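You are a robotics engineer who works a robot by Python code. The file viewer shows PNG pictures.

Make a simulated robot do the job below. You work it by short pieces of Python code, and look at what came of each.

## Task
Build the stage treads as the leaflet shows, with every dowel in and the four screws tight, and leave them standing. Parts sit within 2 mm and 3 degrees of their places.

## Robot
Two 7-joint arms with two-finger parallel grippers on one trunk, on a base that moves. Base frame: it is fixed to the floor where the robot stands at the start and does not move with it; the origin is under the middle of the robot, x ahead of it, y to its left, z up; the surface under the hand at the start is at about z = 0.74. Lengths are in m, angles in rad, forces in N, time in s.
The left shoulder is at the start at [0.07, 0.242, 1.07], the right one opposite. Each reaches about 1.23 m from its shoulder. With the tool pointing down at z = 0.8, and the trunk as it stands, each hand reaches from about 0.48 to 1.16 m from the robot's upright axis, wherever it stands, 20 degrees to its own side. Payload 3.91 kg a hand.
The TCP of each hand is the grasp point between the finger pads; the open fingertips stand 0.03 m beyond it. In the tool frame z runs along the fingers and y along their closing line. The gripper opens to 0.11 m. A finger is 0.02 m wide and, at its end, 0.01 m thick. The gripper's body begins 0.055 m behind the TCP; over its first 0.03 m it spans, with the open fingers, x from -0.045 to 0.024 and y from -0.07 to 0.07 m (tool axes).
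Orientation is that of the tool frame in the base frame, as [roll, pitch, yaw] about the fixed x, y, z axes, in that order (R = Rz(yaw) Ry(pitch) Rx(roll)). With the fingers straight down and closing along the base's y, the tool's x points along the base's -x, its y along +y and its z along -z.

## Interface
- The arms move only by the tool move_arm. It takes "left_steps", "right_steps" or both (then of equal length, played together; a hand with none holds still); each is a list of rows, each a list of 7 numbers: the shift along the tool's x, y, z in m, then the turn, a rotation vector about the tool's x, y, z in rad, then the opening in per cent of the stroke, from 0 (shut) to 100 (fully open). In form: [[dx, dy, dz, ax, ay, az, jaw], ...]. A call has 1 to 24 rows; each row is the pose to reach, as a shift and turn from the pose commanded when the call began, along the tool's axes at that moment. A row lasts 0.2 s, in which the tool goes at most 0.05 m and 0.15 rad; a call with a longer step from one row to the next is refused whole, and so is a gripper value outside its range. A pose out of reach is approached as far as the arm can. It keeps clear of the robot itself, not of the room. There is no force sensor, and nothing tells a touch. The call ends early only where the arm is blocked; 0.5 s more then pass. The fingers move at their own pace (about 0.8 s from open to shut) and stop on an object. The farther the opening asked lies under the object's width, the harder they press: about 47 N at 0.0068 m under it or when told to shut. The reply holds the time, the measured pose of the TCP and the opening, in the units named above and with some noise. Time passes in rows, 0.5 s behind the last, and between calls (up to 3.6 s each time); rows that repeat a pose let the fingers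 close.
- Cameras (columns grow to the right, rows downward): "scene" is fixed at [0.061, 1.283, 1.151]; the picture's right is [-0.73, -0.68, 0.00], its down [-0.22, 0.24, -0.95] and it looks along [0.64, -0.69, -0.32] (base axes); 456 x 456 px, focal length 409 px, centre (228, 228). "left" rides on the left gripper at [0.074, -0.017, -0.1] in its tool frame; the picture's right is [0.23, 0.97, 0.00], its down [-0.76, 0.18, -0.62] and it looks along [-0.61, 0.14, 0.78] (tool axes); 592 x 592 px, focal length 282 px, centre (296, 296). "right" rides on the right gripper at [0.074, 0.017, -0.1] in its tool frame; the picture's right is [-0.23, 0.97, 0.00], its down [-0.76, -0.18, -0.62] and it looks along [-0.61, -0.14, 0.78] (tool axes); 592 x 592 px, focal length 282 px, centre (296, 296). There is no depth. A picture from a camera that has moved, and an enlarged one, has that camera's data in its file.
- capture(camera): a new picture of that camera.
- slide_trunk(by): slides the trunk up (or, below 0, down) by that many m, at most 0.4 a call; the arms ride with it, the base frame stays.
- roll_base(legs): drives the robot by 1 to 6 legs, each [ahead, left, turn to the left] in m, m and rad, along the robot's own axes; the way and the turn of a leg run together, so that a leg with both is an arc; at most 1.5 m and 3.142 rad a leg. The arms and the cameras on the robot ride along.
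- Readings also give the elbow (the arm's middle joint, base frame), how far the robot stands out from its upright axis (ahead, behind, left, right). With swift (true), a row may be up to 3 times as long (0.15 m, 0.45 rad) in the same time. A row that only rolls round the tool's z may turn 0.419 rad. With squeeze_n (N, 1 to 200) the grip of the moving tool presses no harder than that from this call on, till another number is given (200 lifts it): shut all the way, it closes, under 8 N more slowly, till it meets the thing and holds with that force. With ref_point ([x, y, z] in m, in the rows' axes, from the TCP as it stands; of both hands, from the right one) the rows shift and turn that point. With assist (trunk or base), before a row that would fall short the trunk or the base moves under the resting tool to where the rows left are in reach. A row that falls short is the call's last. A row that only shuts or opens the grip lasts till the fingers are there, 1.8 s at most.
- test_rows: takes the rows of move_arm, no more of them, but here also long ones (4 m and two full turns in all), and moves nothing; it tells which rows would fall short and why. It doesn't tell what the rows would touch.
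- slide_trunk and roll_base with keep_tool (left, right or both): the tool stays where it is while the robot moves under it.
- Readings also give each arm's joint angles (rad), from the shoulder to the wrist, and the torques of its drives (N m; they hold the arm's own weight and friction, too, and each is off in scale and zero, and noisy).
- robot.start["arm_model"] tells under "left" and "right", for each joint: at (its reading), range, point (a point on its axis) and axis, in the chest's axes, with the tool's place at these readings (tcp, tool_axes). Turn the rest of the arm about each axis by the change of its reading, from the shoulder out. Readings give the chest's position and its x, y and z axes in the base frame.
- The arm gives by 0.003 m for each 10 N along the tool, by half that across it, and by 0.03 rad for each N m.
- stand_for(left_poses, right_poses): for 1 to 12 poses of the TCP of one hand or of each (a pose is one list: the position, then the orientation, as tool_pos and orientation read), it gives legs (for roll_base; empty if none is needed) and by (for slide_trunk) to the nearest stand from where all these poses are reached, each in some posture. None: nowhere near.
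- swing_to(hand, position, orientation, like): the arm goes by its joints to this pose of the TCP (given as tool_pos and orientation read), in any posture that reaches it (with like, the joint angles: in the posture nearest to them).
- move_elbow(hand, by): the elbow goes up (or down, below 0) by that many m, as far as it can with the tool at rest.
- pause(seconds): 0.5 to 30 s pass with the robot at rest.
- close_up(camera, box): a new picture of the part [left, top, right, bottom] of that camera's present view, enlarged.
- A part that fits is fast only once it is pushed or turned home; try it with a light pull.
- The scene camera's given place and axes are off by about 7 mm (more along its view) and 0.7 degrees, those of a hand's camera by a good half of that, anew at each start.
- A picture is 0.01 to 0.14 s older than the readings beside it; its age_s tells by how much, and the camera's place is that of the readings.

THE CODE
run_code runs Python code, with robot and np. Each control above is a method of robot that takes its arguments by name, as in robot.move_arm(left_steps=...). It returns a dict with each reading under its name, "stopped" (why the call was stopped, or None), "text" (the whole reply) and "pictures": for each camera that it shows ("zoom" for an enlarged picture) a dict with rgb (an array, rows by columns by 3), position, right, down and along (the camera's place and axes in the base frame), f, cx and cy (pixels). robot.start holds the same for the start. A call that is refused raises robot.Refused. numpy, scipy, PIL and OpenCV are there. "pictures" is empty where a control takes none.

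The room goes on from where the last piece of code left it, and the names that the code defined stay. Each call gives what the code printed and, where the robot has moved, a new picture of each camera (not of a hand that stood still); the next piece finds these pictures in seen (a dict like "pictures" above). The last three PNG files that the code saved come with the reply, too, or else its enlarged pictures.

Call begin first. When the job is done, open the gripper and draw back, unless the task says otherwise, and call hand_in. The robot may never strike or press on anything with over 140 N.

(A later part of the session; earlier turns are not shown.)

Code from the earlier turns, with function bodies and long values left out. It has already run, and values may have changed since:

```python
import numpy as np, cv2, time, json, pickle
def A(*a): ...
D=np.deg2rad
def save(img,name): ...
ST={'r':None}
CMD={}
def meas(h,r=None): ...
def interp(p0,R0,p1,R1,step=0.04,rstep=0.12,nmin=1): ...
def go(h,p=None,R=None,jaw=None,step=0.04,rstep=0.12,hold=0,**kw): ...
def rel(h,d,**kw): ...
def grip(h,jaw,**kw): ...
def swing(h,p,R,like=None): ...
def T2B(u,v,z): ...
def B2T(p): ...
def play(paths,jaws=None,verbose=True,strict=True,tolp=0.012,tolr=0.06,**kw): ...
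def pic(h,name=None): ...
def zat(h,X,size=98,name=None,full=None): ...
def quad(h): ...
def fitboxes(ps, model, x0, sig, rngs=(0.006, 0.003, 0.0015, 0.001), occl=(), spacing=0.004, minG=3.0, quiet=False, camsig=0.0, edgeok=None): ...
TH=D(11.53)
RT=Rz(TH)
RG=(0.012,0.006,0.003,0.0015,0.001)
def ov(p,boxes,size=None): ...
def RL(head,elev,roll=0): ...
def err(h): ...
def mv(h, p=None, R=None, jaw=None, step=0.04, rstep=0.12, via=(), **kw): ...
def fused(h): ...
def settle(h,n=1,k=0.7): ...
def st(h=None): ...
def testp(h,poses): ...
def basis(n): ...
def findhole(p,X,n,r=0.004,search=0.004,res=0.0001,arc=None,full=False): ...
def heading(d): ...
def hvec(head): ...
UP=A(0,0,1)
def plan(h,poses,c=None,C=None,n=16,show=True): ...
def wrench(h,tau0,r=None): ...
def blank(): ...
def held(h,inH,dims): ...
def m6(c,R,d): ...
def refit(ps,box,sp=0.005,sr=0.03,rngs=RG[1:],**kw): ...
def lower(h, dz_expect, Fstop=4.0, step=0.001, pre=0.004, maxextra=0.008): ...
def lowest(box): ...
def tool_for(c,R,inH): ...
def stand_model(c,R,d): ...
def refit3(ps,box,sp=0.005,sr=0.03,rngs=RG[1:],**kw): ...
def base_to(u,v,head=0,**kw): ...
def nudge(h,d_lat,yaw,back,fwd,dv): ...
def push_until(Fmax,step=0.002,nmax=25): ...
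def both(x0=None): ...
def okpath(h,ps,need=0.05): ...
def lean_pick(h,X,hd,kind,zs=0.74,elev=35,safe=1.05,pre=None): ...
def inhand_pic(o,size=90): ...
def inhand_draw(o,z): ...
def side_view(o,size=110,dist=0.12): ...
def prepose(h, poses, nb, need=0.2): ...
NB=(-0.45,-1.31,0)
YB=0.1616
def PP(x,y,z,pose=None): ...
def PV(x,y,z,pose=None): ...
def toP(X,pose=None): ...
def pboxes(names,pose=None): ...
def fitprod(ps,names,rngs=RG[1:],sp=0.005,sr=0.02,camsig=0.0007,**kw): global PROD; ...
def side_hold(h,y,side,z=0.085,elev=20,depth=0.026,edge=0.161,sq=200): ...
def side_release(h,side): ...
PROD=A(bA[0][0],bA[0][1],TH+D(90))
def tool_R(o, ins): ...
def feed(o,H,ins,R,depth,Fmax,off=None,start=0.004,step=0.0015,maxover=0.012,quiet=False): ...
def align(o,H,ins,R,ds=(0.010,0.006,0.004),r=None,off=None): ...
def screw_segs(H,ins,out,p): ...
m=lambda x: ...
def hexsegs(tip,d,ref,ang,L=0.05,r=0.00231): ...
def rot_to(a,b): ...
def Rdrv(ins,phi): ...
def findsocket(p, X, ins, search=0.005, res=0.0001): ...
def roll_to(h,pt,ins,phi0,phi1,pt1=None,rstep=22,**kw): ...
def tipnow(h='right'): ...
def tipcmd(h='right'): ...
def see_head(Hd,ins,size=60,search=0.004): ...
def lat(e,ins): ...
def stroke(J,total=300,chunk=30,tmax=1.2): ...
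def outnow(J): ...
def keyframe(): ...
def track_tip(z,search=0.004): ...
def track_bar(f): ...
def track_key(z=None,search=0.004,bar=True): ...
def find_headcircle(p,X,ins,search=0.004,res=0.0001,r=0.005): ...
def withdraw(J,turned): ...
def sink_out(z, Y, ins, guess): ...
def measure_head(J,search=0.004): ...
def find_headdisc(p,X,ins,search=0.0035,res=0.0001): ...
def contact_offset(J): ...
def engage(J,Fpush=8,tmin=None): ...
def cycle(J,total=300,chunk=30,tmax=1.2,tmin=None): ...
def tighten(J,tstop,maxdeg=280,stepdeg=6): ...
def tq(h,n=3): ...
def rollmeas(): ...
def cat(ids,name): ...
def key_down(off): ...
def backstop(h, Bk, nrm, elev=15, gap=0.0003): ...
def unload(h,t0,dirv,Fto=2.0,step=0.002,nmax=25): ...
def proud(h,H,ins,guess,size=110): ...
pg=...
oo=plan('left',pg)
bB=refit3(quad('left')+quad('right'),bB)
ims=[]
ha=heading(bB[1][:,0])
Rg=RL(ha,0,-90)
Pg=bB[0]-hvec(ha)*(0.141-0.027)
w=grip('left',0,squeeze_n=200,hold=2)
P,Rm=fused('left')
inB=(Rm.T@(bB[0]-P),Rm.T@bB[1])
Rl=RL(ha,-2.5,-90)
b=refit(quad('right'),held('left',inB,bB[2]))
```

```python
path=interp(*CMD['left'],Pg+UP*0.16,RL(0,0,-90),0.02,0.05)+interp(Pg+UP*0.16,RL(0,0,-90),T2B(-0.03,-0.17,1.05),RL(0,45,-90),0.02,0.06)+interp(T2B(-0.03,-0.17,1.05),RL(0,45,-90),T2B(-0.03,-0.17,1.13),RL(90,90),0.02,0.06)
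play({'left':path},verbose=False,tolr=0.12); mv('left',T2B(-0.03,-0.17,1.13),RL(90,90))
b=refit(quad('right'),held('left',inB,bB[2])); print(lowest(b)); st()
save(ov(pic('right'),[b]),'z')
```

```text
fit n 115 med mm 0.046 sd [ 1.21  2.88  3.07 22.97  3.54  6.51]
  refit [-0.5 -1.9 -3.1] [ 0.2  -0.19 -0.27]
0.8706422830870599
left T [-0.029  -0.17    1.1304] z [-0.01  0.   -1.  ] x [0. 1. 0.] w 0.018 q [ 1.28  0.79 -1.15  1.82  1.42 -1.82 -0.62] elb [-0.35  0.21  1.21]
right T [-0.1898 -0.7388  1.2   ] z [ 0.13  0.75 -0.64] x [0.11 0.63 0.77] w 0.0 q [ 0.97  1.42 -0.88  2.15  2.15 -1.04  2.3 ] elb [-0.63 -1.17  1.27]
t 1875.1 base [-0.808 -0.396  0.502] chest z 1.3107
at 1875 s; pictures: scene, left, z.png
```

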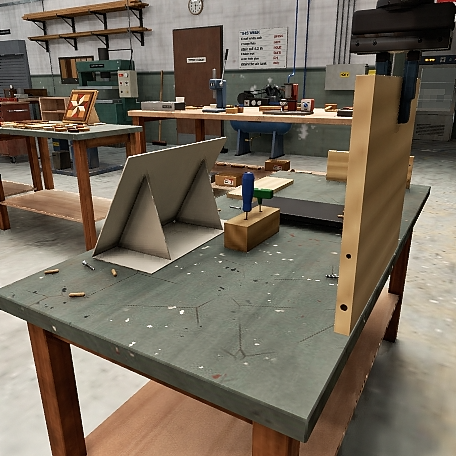

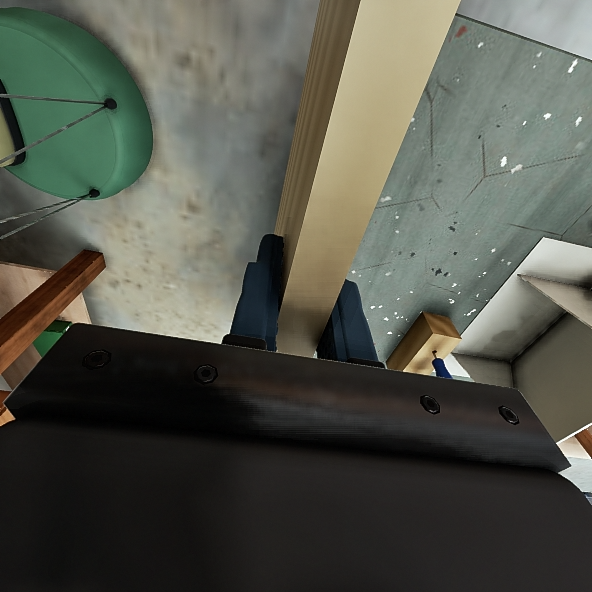

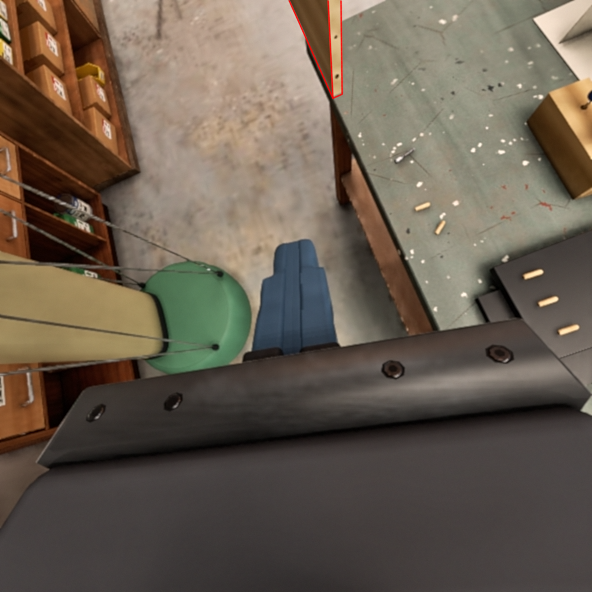

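```python
mv('left',T2B(-0.27,-0.22,1.12),RL(90,90),step=0.025)
base_to(-0.46,-0.50,0); base_to(*NB); st()
ps=[(T2B(0.12,-1.68,1.02),RL(88,25)),(T2B(0.08,-1.62,0.93),RL(90,12))]
print(okpath('right',ps),testp('right',ps))
for p,R in ps: mv('right',p,R)
fitprod(quad('right'),'AL',occl=[held('left',inB,bB[2])])
b=refit(quad('right'),held('left',inB,bB[2]),occl=pboxes('AL')); print(lowest(b))
save(ov(pic('right'),[b]+pboxes('AL')),'z')
```

```text
base [-0.451 -0.5    0.33 ]
base [-0.454 -1.315  0.502]
left T [ 0.0855 -1.134   1.1201] z [ 0. -0. -1.] x [ 0.  1. -0.] w 0.018 q [ 1.25  0.93 -1.21  2.37  1.5  -1.77 -0.18] elb [-0.05 -0.66  1.21]
right T [ 0.1644 -1.6533  1.2008] z [ 0.13  0.75 -0.64] x [0.11 0.63 0.76] w 0.0 q [ 0.96  1.42 -0.89  2.14  2.15 -1.03  2.3 ] elb [-0.27 -2.09  1.27]
t 1887.4 base [-0.454 -1.315  0.502] chest z 1.3125
True every row is in reach
  prod moved [0.8 1.4] 0.07 at [ 0.2403 -1.2288] 90.92
fit n 139 med mm 0.068 sd [ 0.86  3.47  2.87 21.29  4.4   0.66]
  refit [-0.7 -2.7 -0. ] [-0.27  0.17 -0.09]
0.865319725202139
at 1891 s; pictures: scene, right, left, z.png
```

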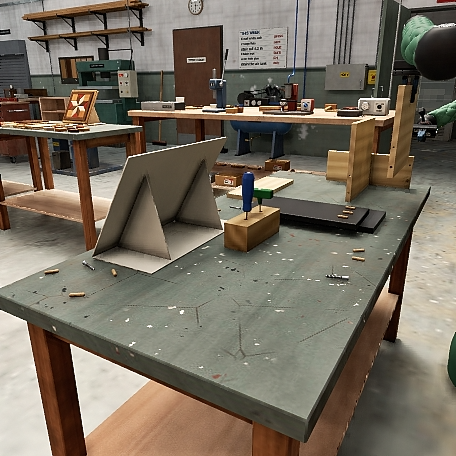

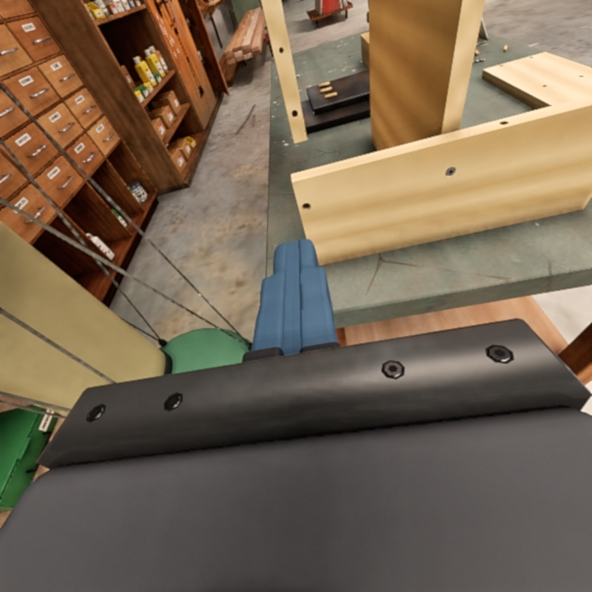

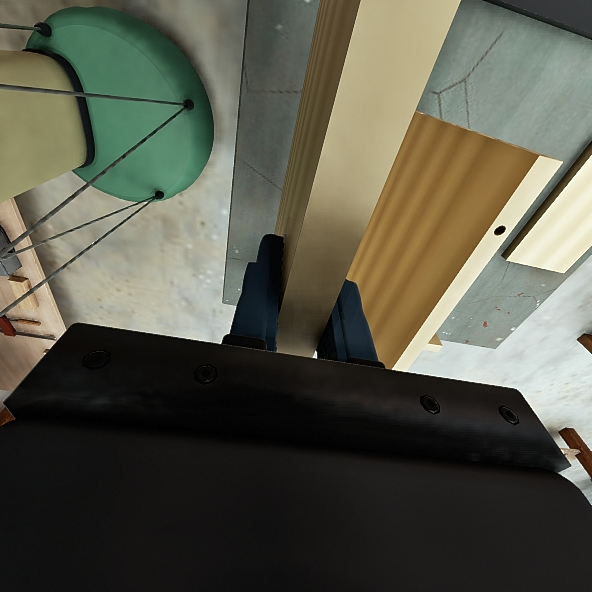

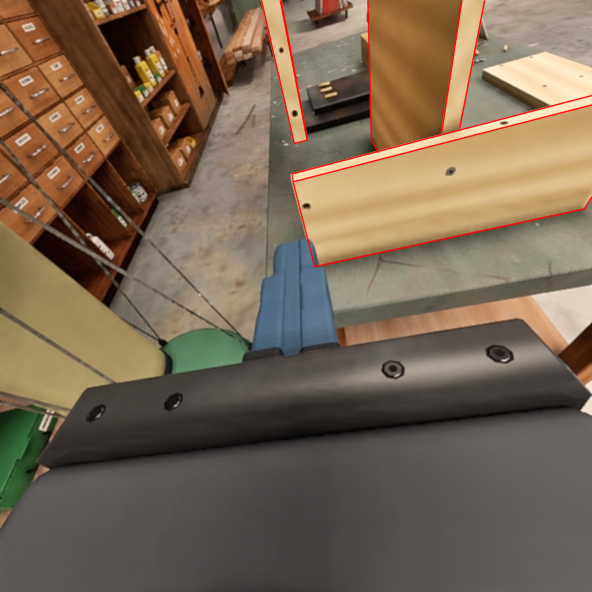

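```python
RBt=np.c_[-UP,PV(1,0,0),np.cross(-UP,PV(1,0,0))]; print(np.round(held('left',inB,bB[2])[1].T@RBt,2))
pB=lambda x,z: tool_for(PP(x,YB,0.141+z),RBt,inB)
print(testp('left',[pB(0.04,0.1),pB(0.028,0.0)]))
mv('left',*pB(0.04,0.09),step=0.02); mv('left',*pB(0.028,0.012),step=0.015); settle('left')
ps=[(T2B(-0.05,-1.58,0.93),RL(75,15)),(T2B(-0.07,-1.50,0.86),RL(62,10))]
print(okpath('right',ps),testp('right',ps)); st('left'); blank()
```

```text
[[ 1.    0.    0.01]
 [-0.    1.    0.02]
 [-0.01 -0.02  1.  ]]
every row is in reach
True every row is in reach
left T [ 0.077  -1.2034  1.0062] z [-0. -0. -1.] x [-0.02  1.   -0.  ] w 0.018 q [ 1.12  0.79 -1.34  2.32  1.26 -1.7  -0.09] elb [-0.02 -0.71  1.14]
t 1895.7 base [-0.454 -1.314  0.502] chest z 1.3148
at 1896 s; pictures: scene, left
```

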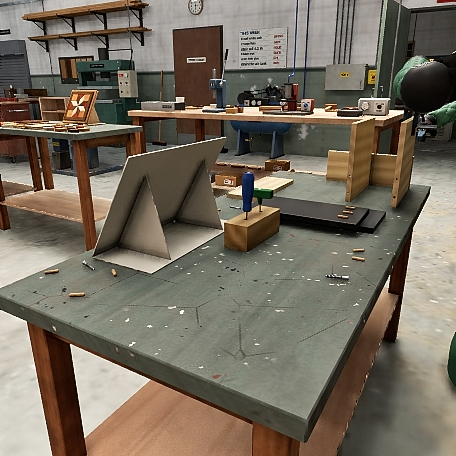

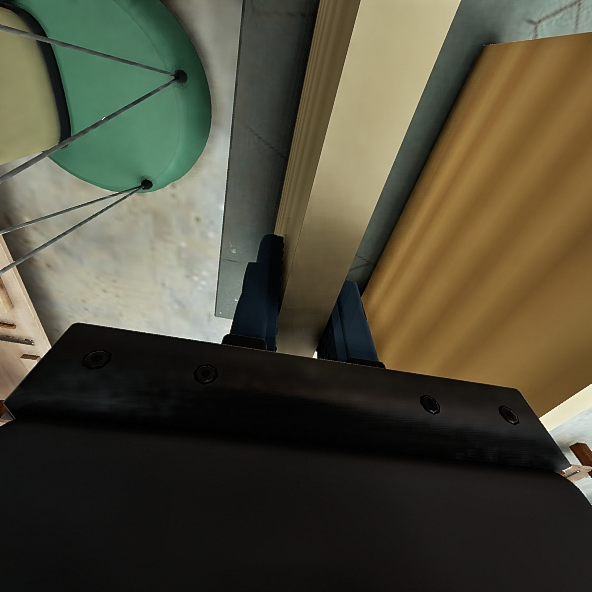

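```python
qs=quad('right')
for p,R in ps: mv('right',p,R)
qs+=quad('right')
def fitB(qs,b,sp=0.003,sr=0.01,rngs=RG[1:],stand=False):
    global PROD
    mb=stand_model(*b) if stand else m6(*b); n=3 if stand else 6
    x=fitboxes(qs,lambda x:pboxes('AL',x[:3])+mb(x[3:]),np.r_[PROD,np.zeros(n)],[0.003,0.003,0.01]+([sp,sp,sr] if stand else [sp]*3+[sr]*3),rngs=rngs,camsig=0.0007)
    PROD=x[:3]; b=mb(x[3:])[0]
    hole=toP(b[0]+b[1]@A(0.106,-0.161,0)); far=toP(b[0]+b[1]@A(0.106,0.161,0)); top=toP(b[0]+b[1]@A(-0.141,0,0))
    print('  hole',np.round((hole-A(-0.161,YB,0.035))*1000,2),'far',np.round((far-A(0.161,YB,0.035))*1000,2),'top',np.round((top-A(0,YB,0.282))*1000,2),'prod',np.round(B2T((PROD[0],PROD[1],0))[:2],4),round(np.rad2deg(PROD[2]-TH),2))
    return b
b=fitB(qs,held('left',inB,bB[2]))
f=pic('right'); z=zat('right',PP(-0.15,YB,0.06),150); save(np.hstack([ov(f,[b]+pboxes('AL')),ov(z,[b]+pboxes('AL'))]),'z')
```

```text
fit n 884 med mm 0.095 sd [0.49 0.53 0.49 0.49 0.59 0.33 1.38 0.76 0.52]
  hole [28.61  0.34 10.97] far [28.61  0.66 10.35] top [29.09  0.01 10.66] prod [ 0.2395 -1.2295] 90.83
at 1903 s; pictures: scene, right, z.png
```

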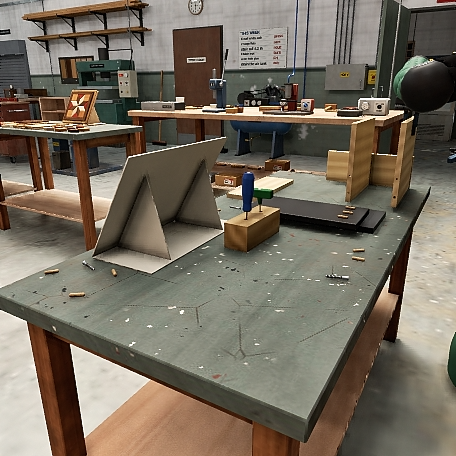

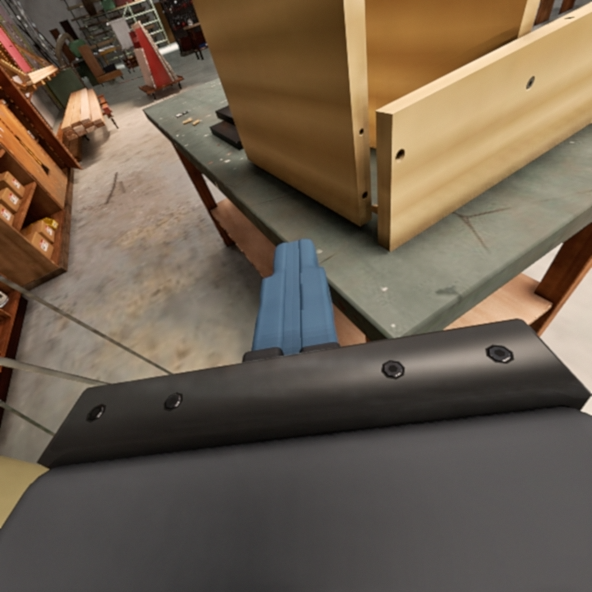

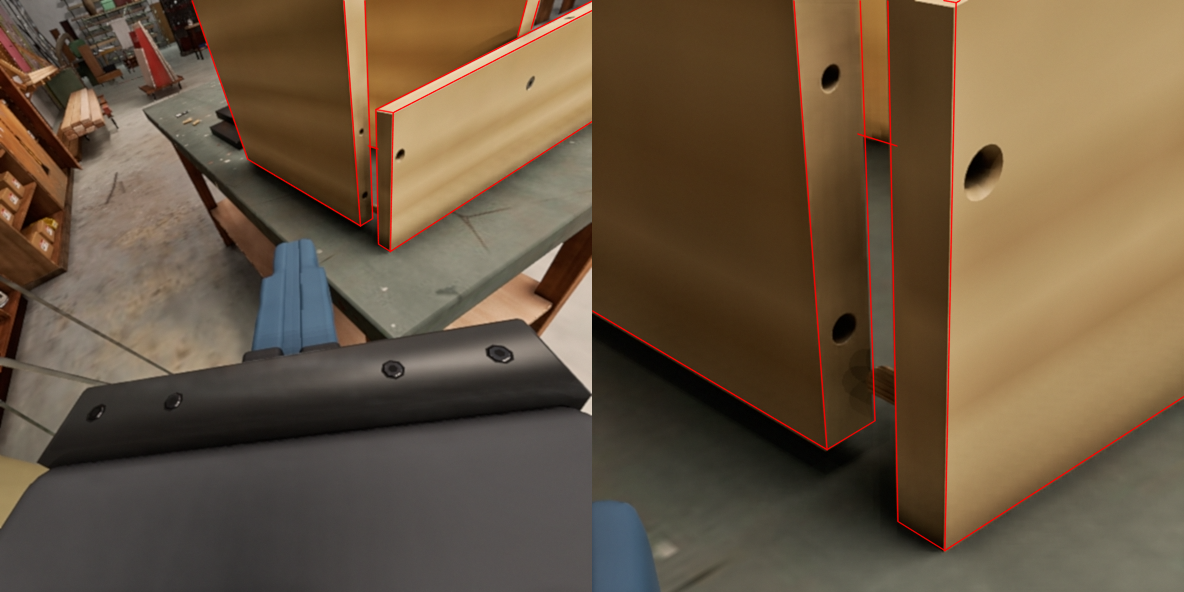

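```python
rel('left',PV(-0.0065,-0.0003,0),step=0.003,verbose=False)
t0=lower('left',0.0105,Fstop=9.0,pre=0.003,maxextra=0.006)
print(np.round(wrench('left',t0),1))
b=(b[0]+PV(-0.0065,0,-0.0107),RBt,b[2]); b=(A(b[0][0],b[0][1],0.74+0.141),b[1],b[2])
b=fitB(quad('right'),b)
grip('left',22,hold=2,squeeze_n=200); grip('left',50,hold=2); rel('left',UP*0.08,step=0.015)
b=fitB(quad('right')+quad('left'),(A(b[0][0],b[0][1],0.881),RBt,b[2]),stand=True)
z=zat('right',PP(-0.15,YB,0.06),150); save(ov(z,[b]+pboxes('AL')),'z')
```

```text
lower [-1.1, -0.8, -0.6, -0.7, -6.6, -7.4, -13.5]
[  1.    1.6 -13.5]
fit n 471 med mm 0.065 sd [0.73 0.7  0.83 0.76 1.3  1.   2.78 1.52 1.89]
  hole [24.63 -1.56 -1.44] far [24.62  0.56 -0.95] top [24.25 -1.03 -1.2 ] prod [ 0.2393 -1.2302] 90.72
fit n 1005 med mm 0.108 sd [0.49 0.49 0.42 0.48 0.51 0.45]
  hole [23.07  0.12  0.  ] far [23.07  1.78  0.  ] top [23.07  0.95  0.  ] prod [ 0.2395 -1.2294] 90.7
at 1912 s; pictures: scene, left, z.png
```

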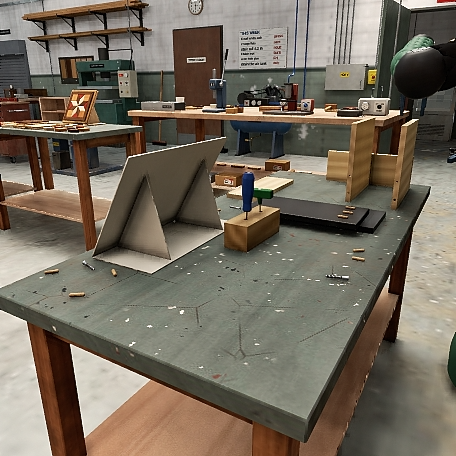

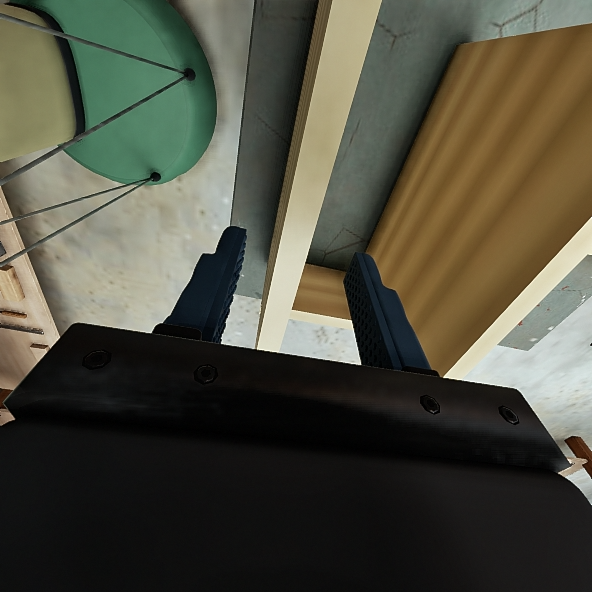

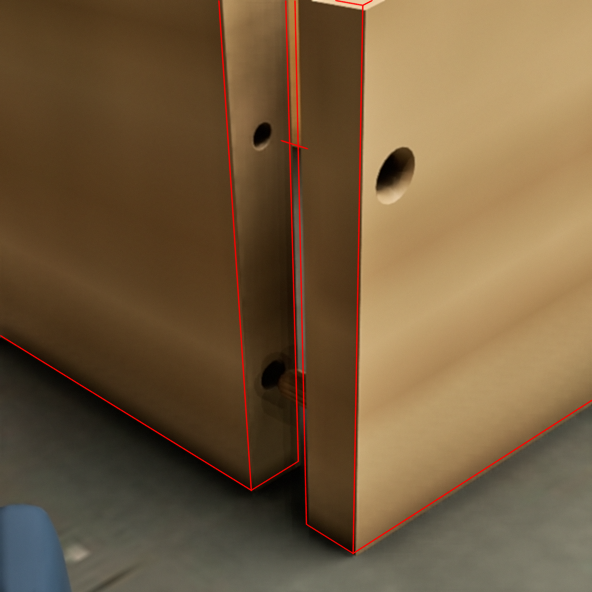

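```python
bBs=b
mv('left',CMD['left'][0]+UP*0.08); mv('left',T2B(0.16,-0.86,1.27))
d=PV(-1,0,0); Rs_=RL(heading(d),20); Pe=PP(0.161+0.023-0.026,YB+0.0015,0.062)
ps=[(T2B(0.14,-0.84,1.22),RL(-85,35)),(Pe-d*0.11+UP*0.08,Rs_),(Pe,Rs_),(Pe+d*0.04,Rs_)]
oo=plan('left',ps); print(okpath('left',ps,0.1),testp('left',ps)); st('left'); blank()
```

```text
m 0.50 [ 0.18  1.54 -0.15  1.95 -0.69  1.22 -1.25] -> [ 0.11  0.94 -0.68  1.91 -1.08  0.86 -1.53] low 9.00
  m 0.50 [ 0.15  1.25  0.11  1.95  2.21 -1.45  2.11] -> [-0.09  0.66 -0.29  1.91  1.78 -1.17  1.75] low 9.00
  m 0.50 [ 1.18  1.57 -1.16  1.95 -0.66  1.2  -1.28] -> [ 0.61  1.1  -1.35  1.91 -0.62  0.61 -1.85] low 9.00
False left hand would fall short: row 1, 2 (row 1: joint 7 at its end (1 is at the shoulder); short by 0.02 m and 1.1 rad; another posture of the arm reaches the last pose; with assist the robot looks for a place from which the rows are in reach)
left T [ 0.1583 -0.8596  1.2686] z [-0.01 -0.01 -1.  ] x [-0.02  1.   -0.  ] w 0.0549 q [ 1.38  1.3  -1.06  2.07  1.69 -1.88 -0.78] elb [-0.21 -0.56  1.3 ]
t 1916.5 base [-0.454 -1.314  0.502] chest z 1.3194
at 1917 s; pictures: scene, left
```

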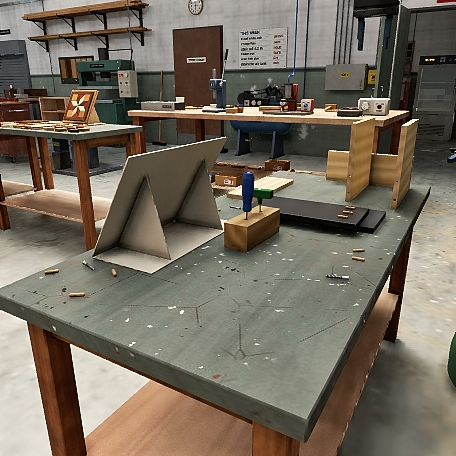

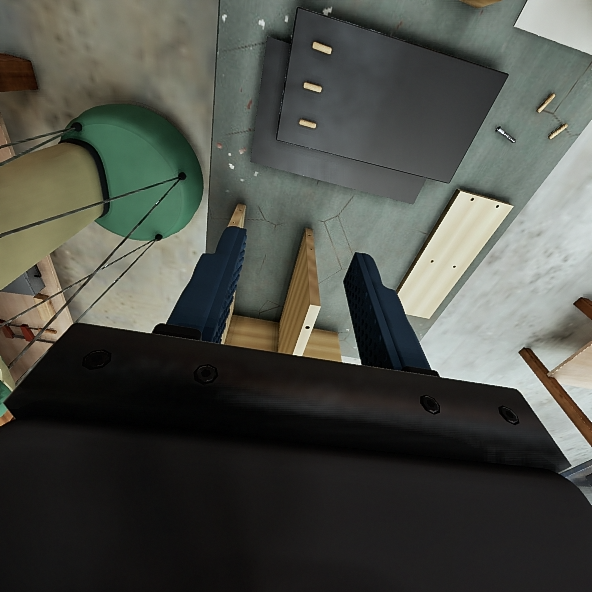

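```python
swing('left',*ps[0],like=oo[2][1]); mv('left',*ps[0],jaw=45)
mv('left',Pe-d*0.12+UP*0.10,Rs_)
bBs=fitB(quad('right')+quad('left'),bBs,stand=True)
e=toP(bBs[0]+bBs[1]@A(0.106,0.161,0))
side_hold('left',e[1],1,z=0.05,edge=e[0])
bBs=fitB(quad('right')+quad('left'),bBs,stand=True); st('left')
z=zat('right',PP(-0.15,YB,0.05),100); save(ov(z,[bBs]+pboxes('AL')),'z')
```

```text
fit n 890 med mm 0.093 sd [0.5  0.5  0.5  0.49 0.53 0.3 ]
  hole [22.65  0.57  0.  ] far [22.65  1.79  0.  ] top [22.65  1.18  0.  ] prod [ 0.2389 -1.2299] 90.72
  hold 0.018 [-0.2 -0.2 -0.3]
fit n 689 med mm 0.081 sd [0.52 0.51 0.52 0.49 0.52 0.51]
  hole [22.89  1.14  0.  ] far [22.89  1.47  0.  ] top [22.89  1.3   0.  ] prod [ 0.2389 -1.229 ] 90.83
left T [ 0.0733 -1.0745  0.7897] z [ 0.01 -0.94 -0.34] x [ 0.   -0.34  0.94] w 0.018 q [ 0.7   1.16 -1.47  1.89 -0.49  0.63 -2.  ] elb [-0.22 -0.59  1.13]
t 1934.3 base [-0.454 -1.314  0.502] chest z 1.3183
at 1934 s; pictures: scene, left, z.png
```

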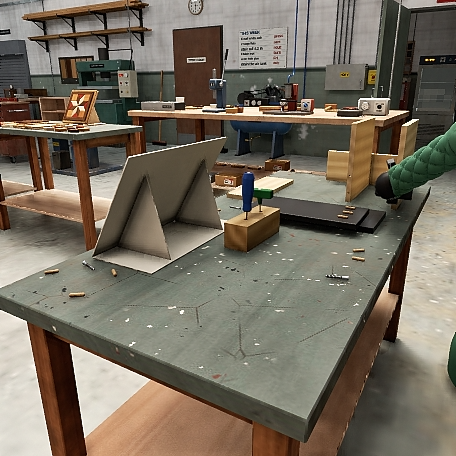

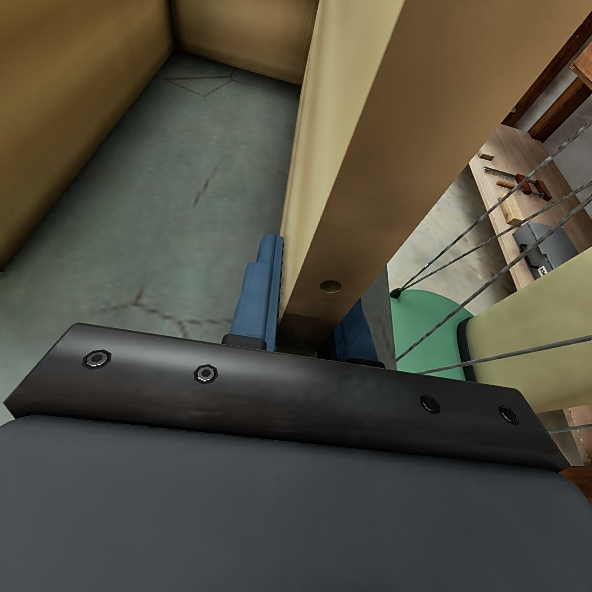

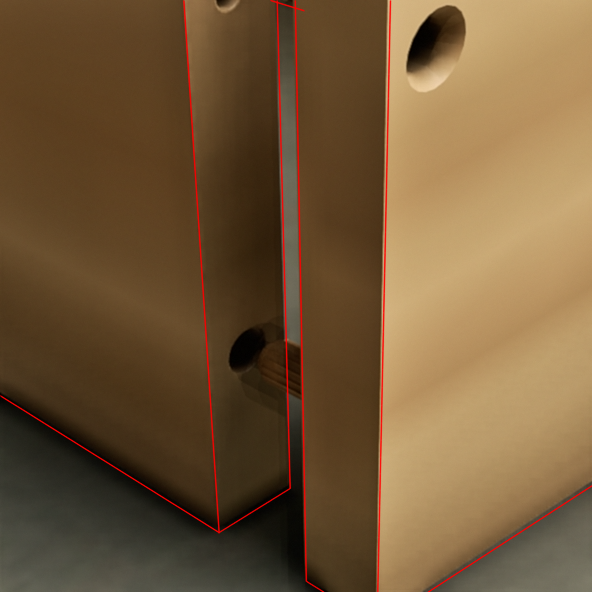

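```python
dv=PV(-1,0,0); tl=tq('left',3)
nudge('left',PV(0,-0.0011,0),0,0.005,0.003,dv)
bBs=(bBs[0]+dv*0.003+PV(0,-0.001,0),bBs[1],bBs[2])
bBs=fitB(quad('right')+quad('left'),bBs,stand=True,rngs=RG[2:]); print(np.round(wrench('left',tl),1))
z=zat('right',PP(-0.15,YB,0.05),100); save(ov(z,[bBs]+pboxes('AL')),'z')
```

```text
fit n 606 med mm 0.090 sd [0.52 0.51 0.63 0.49 0.52 0.55]
  hole [18.11  1.79  0.  ] far [18.1 -0.8  0. ] top [18.11  0.49  0.  ] prod [ 0.2378 -1.2274] 90.89
[ 2.4 -6.1 -3.8]
at 1937 s; pictures: scene, z.png
```

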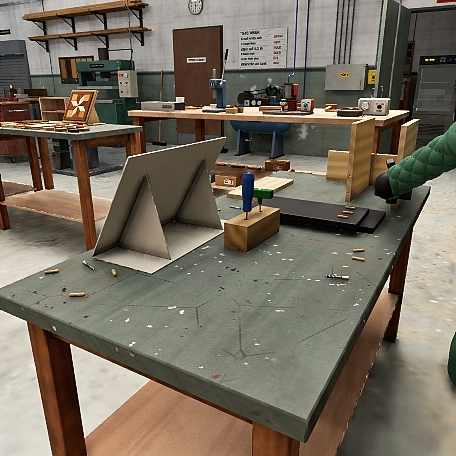

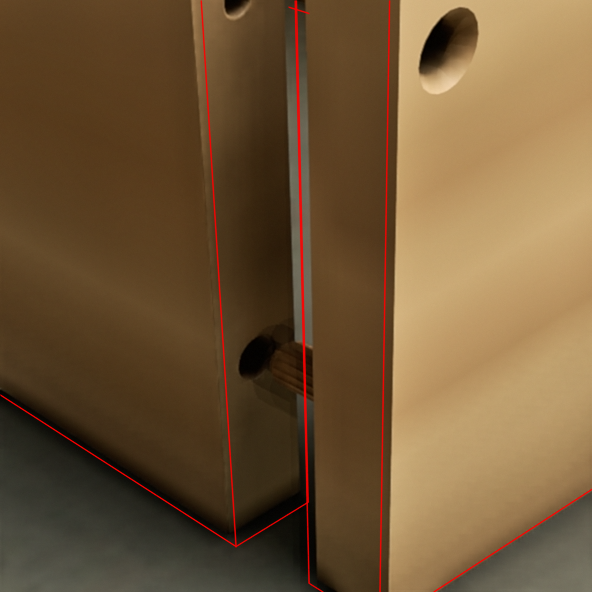

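```python
def relB(b,n=2,size=130):
    out=[]
    for i in range(n):
        z=zat('right',PP(-0.155,YB,0.045),size)
        m=lambda x:[(c+PV(x[0],x[1],0),R,d) for c,R,d in pboxes('L')]+[(b[0]+PV(x[0]+x[2],x[1]+x[3],0),b[1],b[2])]
        x=fitboxes([z],m,np.zeros(4),[0.003]*4,rngs=(0.003,0.002,0.001,0.0006),quiet=True,spacing=0.002,minG=2.0); out.append(x)
    xm=np.mean(out,0); b=(b[0]+PV(xm[2],xm[3],0),b[1],b[2]); hole=toP(b[0]+b[1]@A(0.106,-0.161,0))-A(-0.161,YB,0.035)
    print('  relB hole',np.round(hole[:2]*1000,2),'spread',np.round(np.ptp(np.array(out)[:,2:],axis=0)*1000,2)); 
    return b,hole,ov(z,[(c+PV(x[0],x[1],0),R,d) for c,R,d in pboxes('L')]+[(b[0]+PV(x[0],x[1],0),b[1],b[2])])
PROD=np.r_[T2B(0.2389,-1.2292,0)[:2],TH+D(90.8)]; RBt=np.c_[-UP,PV(1,0,0),np.cross(-UP,PV(1,0,0))]
bBs=(PP(0.021,YB+0.0005,0.141),RBt,bB[2]); bBs,hole,im=relB(bBs); save(im,'z')
```

```text
relB hole [22.95  1.71] spread [0.02 0.01]
at 1937 s; pictures: z.png
```

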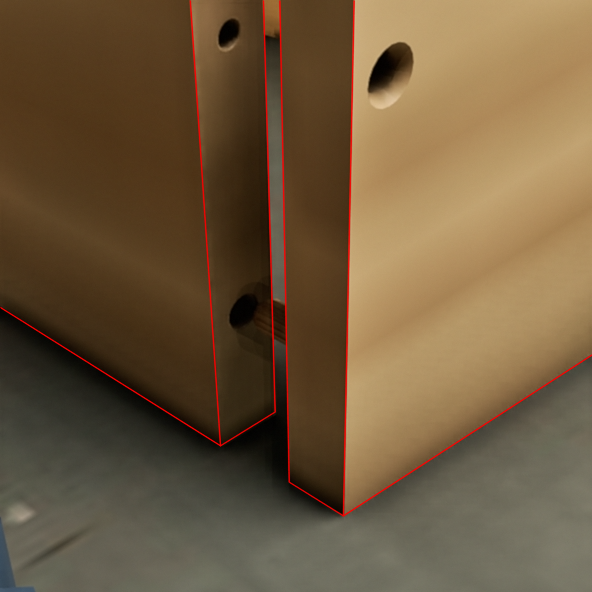

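```python
dv=PV(-1,0,0)
for i in range(5):
    if abs(hole[1])<0.0005: break
    nudge('left',np.zeros(3),float(np.clip(hole[1]/0.3*0.9,-0.007,0.007)),0.010,0.0,dv)
    bBs,hole,im=relB(bBs,n=1); print(np.round(wrench('left',tl),1),np.round(np.rad2deg(err('left')[1]),2))
save(im,'z')
```

```text
relB hole [21.46 -1.11] spread [0. 0.]
[ 1.5 -4.4 -2. ] [ 0.12 -0.09 -0.11]
  relB hole [20.43 -1.64] spread [0. 0.]
[ 1.6 -4.9 -0.2] [-0.27 -0.17  0.14]
  relB hole [22.02  1.05] spread [0. 0.]
[ 1.4 -2.8  5.1] [-0.29 -0.07 -0.49]
  relB hole [21.82  0.8 ] spread [0. 0.]
[ 1.  -4.1 -3.5] [-0.23 -0.4  -0.08]
  relB hole [21.76  1.02] spread [0. 0.]
[ 1.2 -3.1 -2.4] [-0.18 -0.07 -0.34]
at 1950 s; pictures: scene, z.png
```

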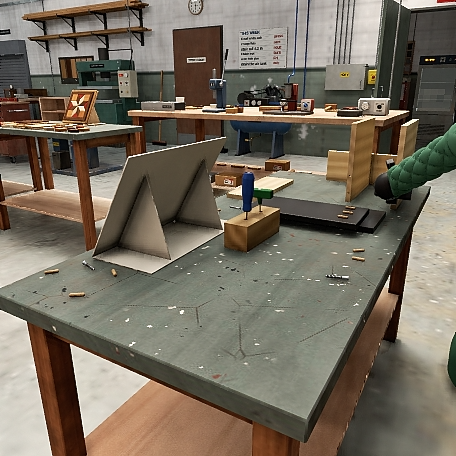

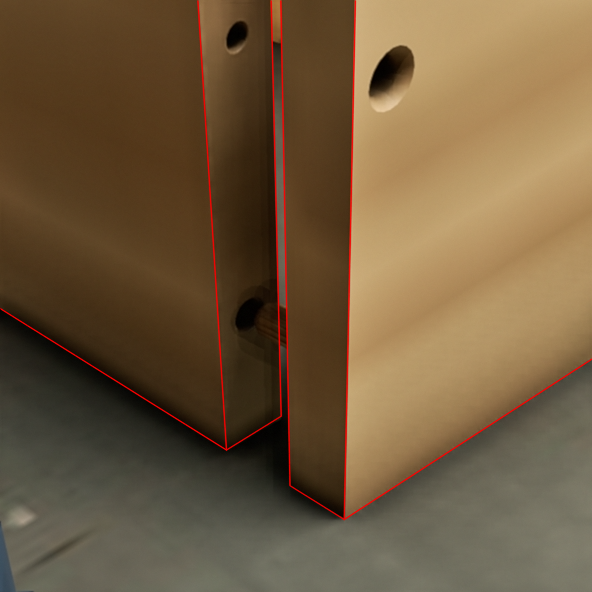

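```python
for i in range(9):
    rel('left',dv*0.0012,verbose=False); F=wrench('left',tl); bBs=(bBs[0]+dv*0.0008,bBs[1],bBs[2])
    bBs,hole,im=relB(bBs,n=1); print(np.round(F,1))
    if -F[1]>11: break
save(im,'z')
```

```text
relB hole [21.06  0.66] spread [0. 0.]
[ 0.6 -4.  -2.6]
  relB hole [20.2  -0.02] spread [0. 0.]
[ 0.8 -2.   3.2]
  relB hole [20.15  0.01] spread [0. 0.]
[ 1.1 -3.3  1.3]
  relB hole [20.51 -0.3 ] spread [0. 0.]
[ 2.4 -5.5  0.9]
  relB hole [20.67 -0.53] spread [0. 0.]
[ 1.6 -8.3 -1.8]
  relB hole [20.75 -0.62] spread [0. 0.]
[ 3.9 -7.8  0.6]
  relB hole [20.69 -0.62] spread [0. 0.]
[ 1.8 -7.3  1. ]
  relB hole [20.33 -0.35] spread [0. 0.]
[-5.7 -0.2 11.8]
  relB hole [20.89 -1.01] spread [0. 0.]
[ 1.8 -8.2 -0.1]
at 1956 s; pictures: scene, left, z.png
```

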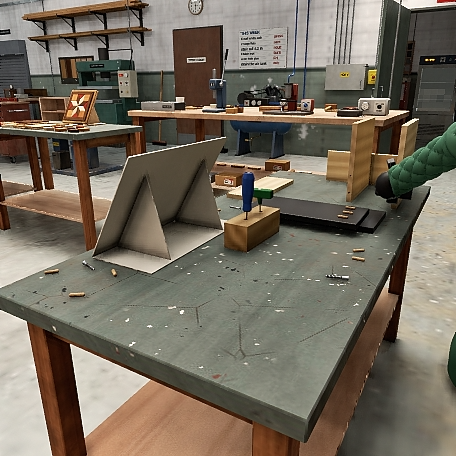

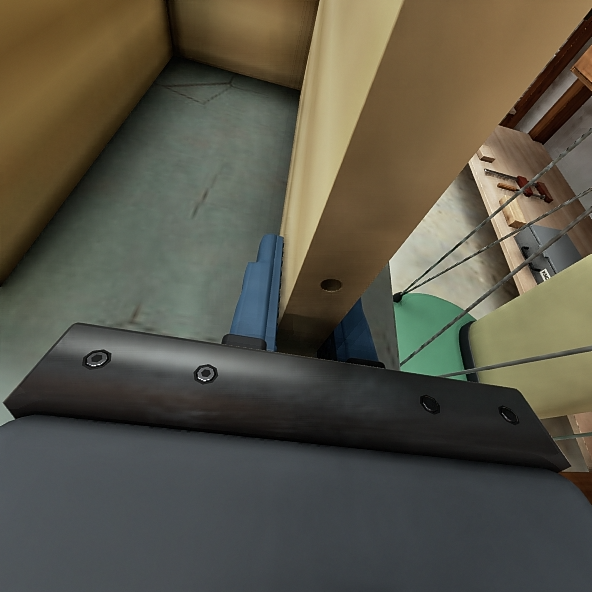

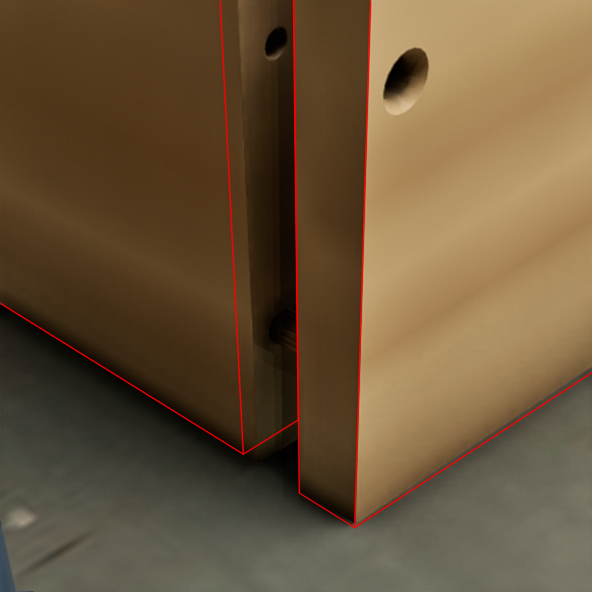

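```python
bBs=(bBs[0]+dv*0.005,bBs[1],bBs[2]); bBs,hole,im=relB(bBs,n=1)
mv('right',T2B(0.0,-1.57,0.87),RL(80,12)); mv('right',T2B(0.08,-1.57,0.85),RL(90,15))
fitprod(quad('right')+quad('left'),'AL',occl=[bBs])
ins=dv=PV(-1,0,0); backstop('right',PP(-0.179,YB-0.003,0.04),ins)
tr_=tq('right',2); pl0=meas('left')[0]; pr0=meas('right')[0]
push_until(20,step=0.002,nmax=12); save(im,'z')
```

```text
relB hole [15.   -0.29] spread [0. 0.]
  prod moved [-1.  -1.2] 0.89 at [ 0.2379 -1.2304] 91.69
  backstop gap 1.2
L 0.1 R 0.1 rel 0.0 [  3.7 -12.9  -3.2] [ 0.2  0.4 -0.7]
L -2.1 R 0.1 rel -2.2 [  3.9 -11.7  -1.1] [ 0.8  2.3 -0.7]
L 0.3 R -0.2 rel 0.6 [  3.  -14.4  -0.2] [-0.8  4.4 -1.8]
L 0.6 R 0.2 rel 0.4 [  4.2 -15.9  -1. ] [ 0.9  4.1 -1.3]
L 3.3 R 3.1 rel 0.2 [  3.3 -18.7  -2. ] [-0.1  2.3  0.8]
L 5.9 R 2.7 rel 3.3 [  5.2 -20.3  -0.7] [-1.   8.2 -1.6]
at 1968 s; pictures: scene, right, left, z.png
```

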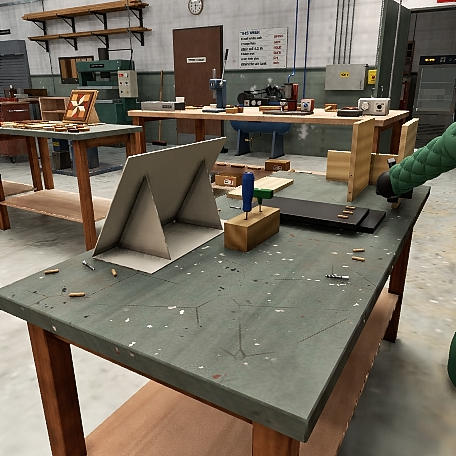

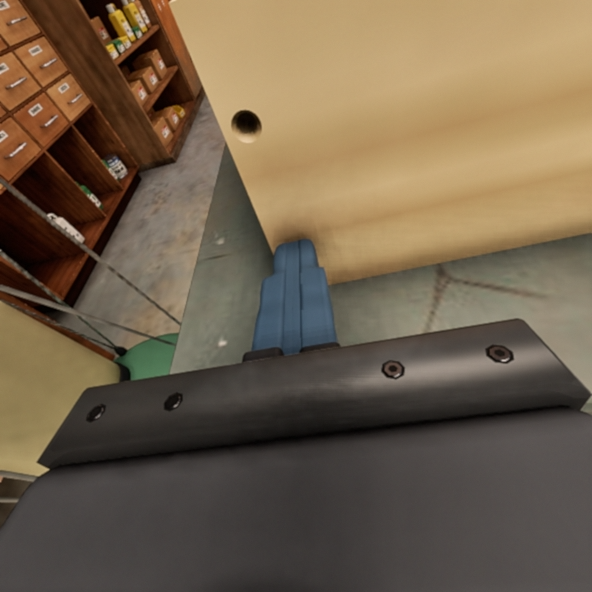

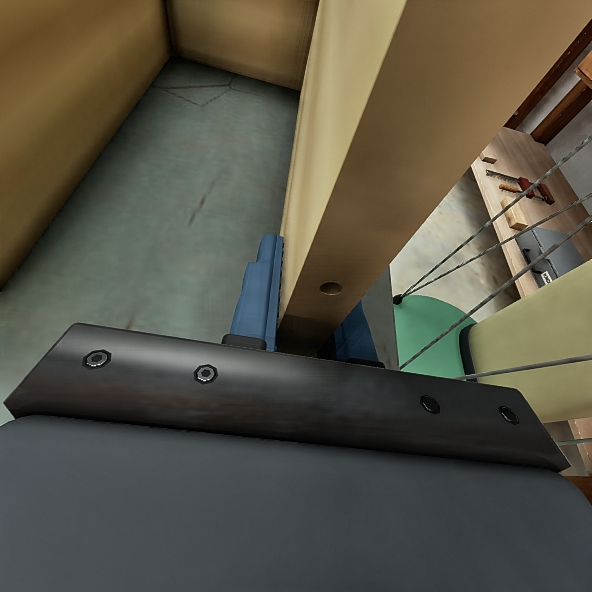

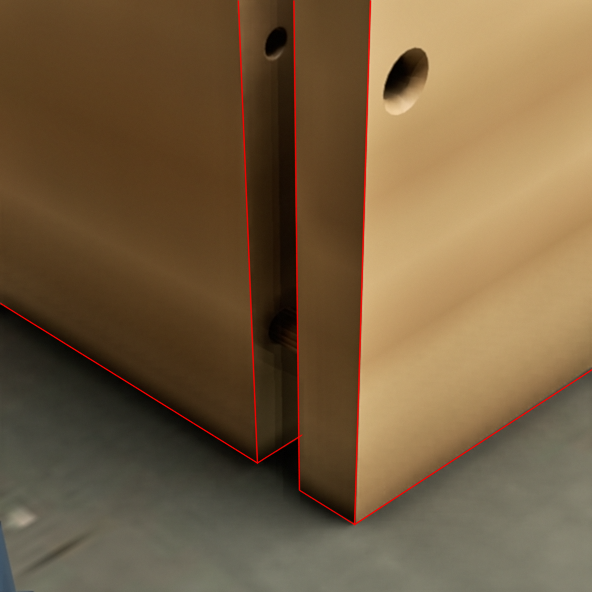

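```python
def squeeze(Fmax,step=0.002,nmax=30,target=0.0,a='left',b='right',ta=None,tb=None,pa=None,pb=None,dv=None):
    iT=RT.T@dv; log=[]
    for i in range(nmax):
        xb=(meas(b)[0]-pb)@dv; sb=float(np.clip((target-xb)*0.5,-0.002,0.001))
        play({a:[(CMD[a][0]+dv*step,CMD[a][1])],b:[(CMD[b][0]+dv*sb,CMD[b][1])]},verbose=False,tolp=0.05,tolr=0.12)
        Fa=wrench(a,ta); Fb=wrench(b,tb); xa=(meas(a)[0]-pa)@dv*1000; xb=(meas(b)[0]-pb)@dv*1000
        log.append('%.1f(%.0f):%.0f/%.0f[%.0f]'%(xa-xb,xb,Fa@iT,-Fb@iT,np.linalg.norm(Fa-iT*(Fa@iT))))
        if Fa@iT>Fmax or -Fb@iT>Fmax: break
    print(' '.join(log))
squeeze(58,step=0.0012,nmax=36,target=-0.002,ta=tl,tb=tr_,pa=pl0,pb=pr0,dv=dv)
z=zat('left',PP(-0.161,YB-0.009,0.066),130); save(z['rgb'],'z')
```

```text
3.4(3):20/15[3] 4.1(2):23/15[6] 5.7(2):26/21[4] 6.1(2):26/23[5] 7.2(1):28/24[4] 10.3(-1):32/28[4] 10.0(-1):30/27[6] 10.1(-1):34/30[3] 11.0(-1):32/37[6] 11.9(-1):37/33[2] 12.3(-1):37/34[5] 12.8(-1):39/37[3] 12.8(-1):39/34[5] 14.7(-1):41/34[3] 14.9(-1):43/36[3] 15.2(-1):44/34[4] 16.7(-1):41/36[3] 17.8(-2):48/39[4] 17.9(-1):47/41[1] 18.7(-1):50/37[5] 18.7(-1):49/41[3] 19.8(-1):51/40[5] 21.0(-1):51/45[4] 23.9(-1):47/45[3] 22.5(-1):49/42[2] 24.6(-1):51/43[5] 27.4(-1):47/45[7] 27.8(-2):50/44[4] 30.4(-2):50/46[3] 31.0(-2):51/46[1] 30.3(-2):50/45[6] 30.5(-2):55/48[5] 31.0(-2):56/44[6] 30.0(-2):60/52[5]
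at 1983 s; pictures: scene, left, z.png
```

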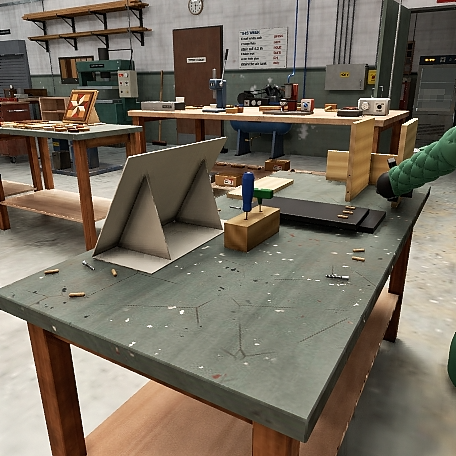

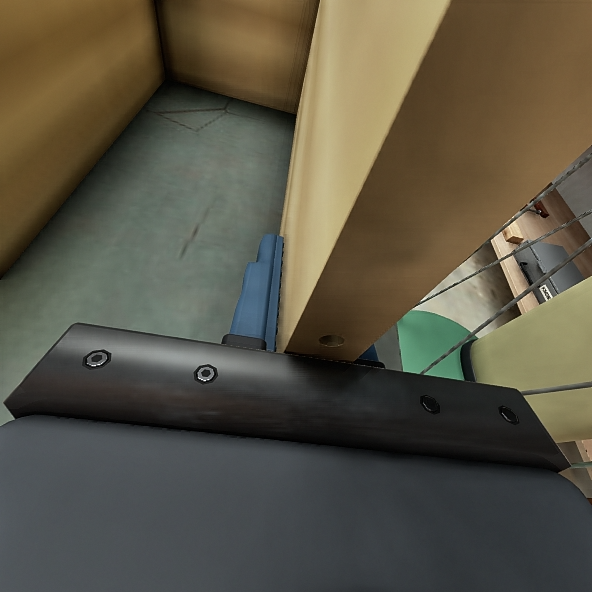

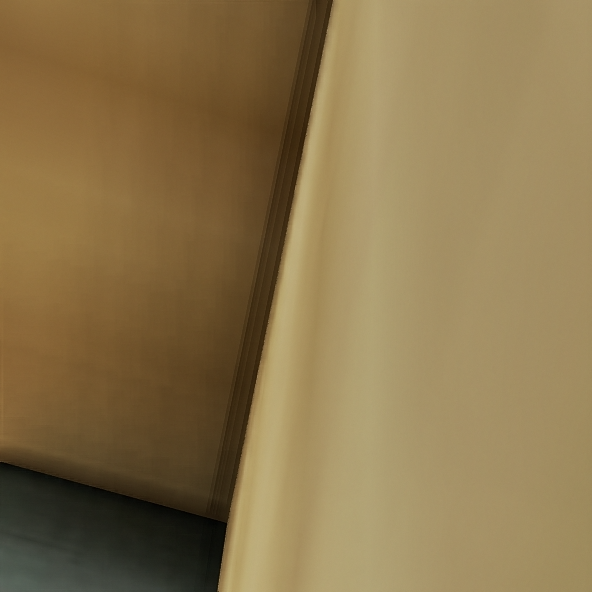

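```python
def unload2(a,b,ta,tb,dv,Fto=3,nmax=20):
    iT=RT.T@dv
    for i in range(nmax):
        fa=wrench(a,ta)@iT; fb=-wrench(b,tb)@iT
        if fa<Fto and fb<Fto: break
        sa=float(np.clip(fa/3300*0.5,0,0.005)); sb=float(np.clip(fb/3300*0.5,0,0.005))
        play({a:[(CMD[a][0]-dv*sa,CMD[a][1])],b:[(CMD[b][0]+dv*sb,CMD[b][1])]},verbose=False,tolp=0.05,tolr=0.12)
    print('  unloaded %.1f %.1f'%(fa,fb))
unload2('left','right',tl,tr_,dv)
rel('right',dv*0.03,step=0.01,verbose=False); mv('right',T2B(0.06,-1.57,0.86),RL(88,15)); qs=quad('right')
mv('right',T2B(-0.07,-1.52,0.87),RL(62,10)); mv('right',T2B(-0.09,-1.46,0.83),RL(45,5)); qs+=quad('right')
bBs=(PP(0.0,YB,0.141),np.c_[-UP,PV(1,0,0),np.cross(-UP,PV(1,0,0))],bB[2]); bBs=fitB(qs,bBs,stand=True)
z=zat('right',PP(-0.161,YB+0.009,0.066),200); save(z['rgb'],'z')
```

```text
unloaded 2.5 2.5
fit n 846 med mm 0.108 sd [0.5  0.5  0.42 0.49 0.53 0.46]
  hole [ 0.48 -0.23  0.  ] far [0.48 0.7  0.  ] top [0.48 0.23 0.  ] prod [ 0.24   -1.2317] 91.06
at 1995 s; pictures: scene, right, z.png
```

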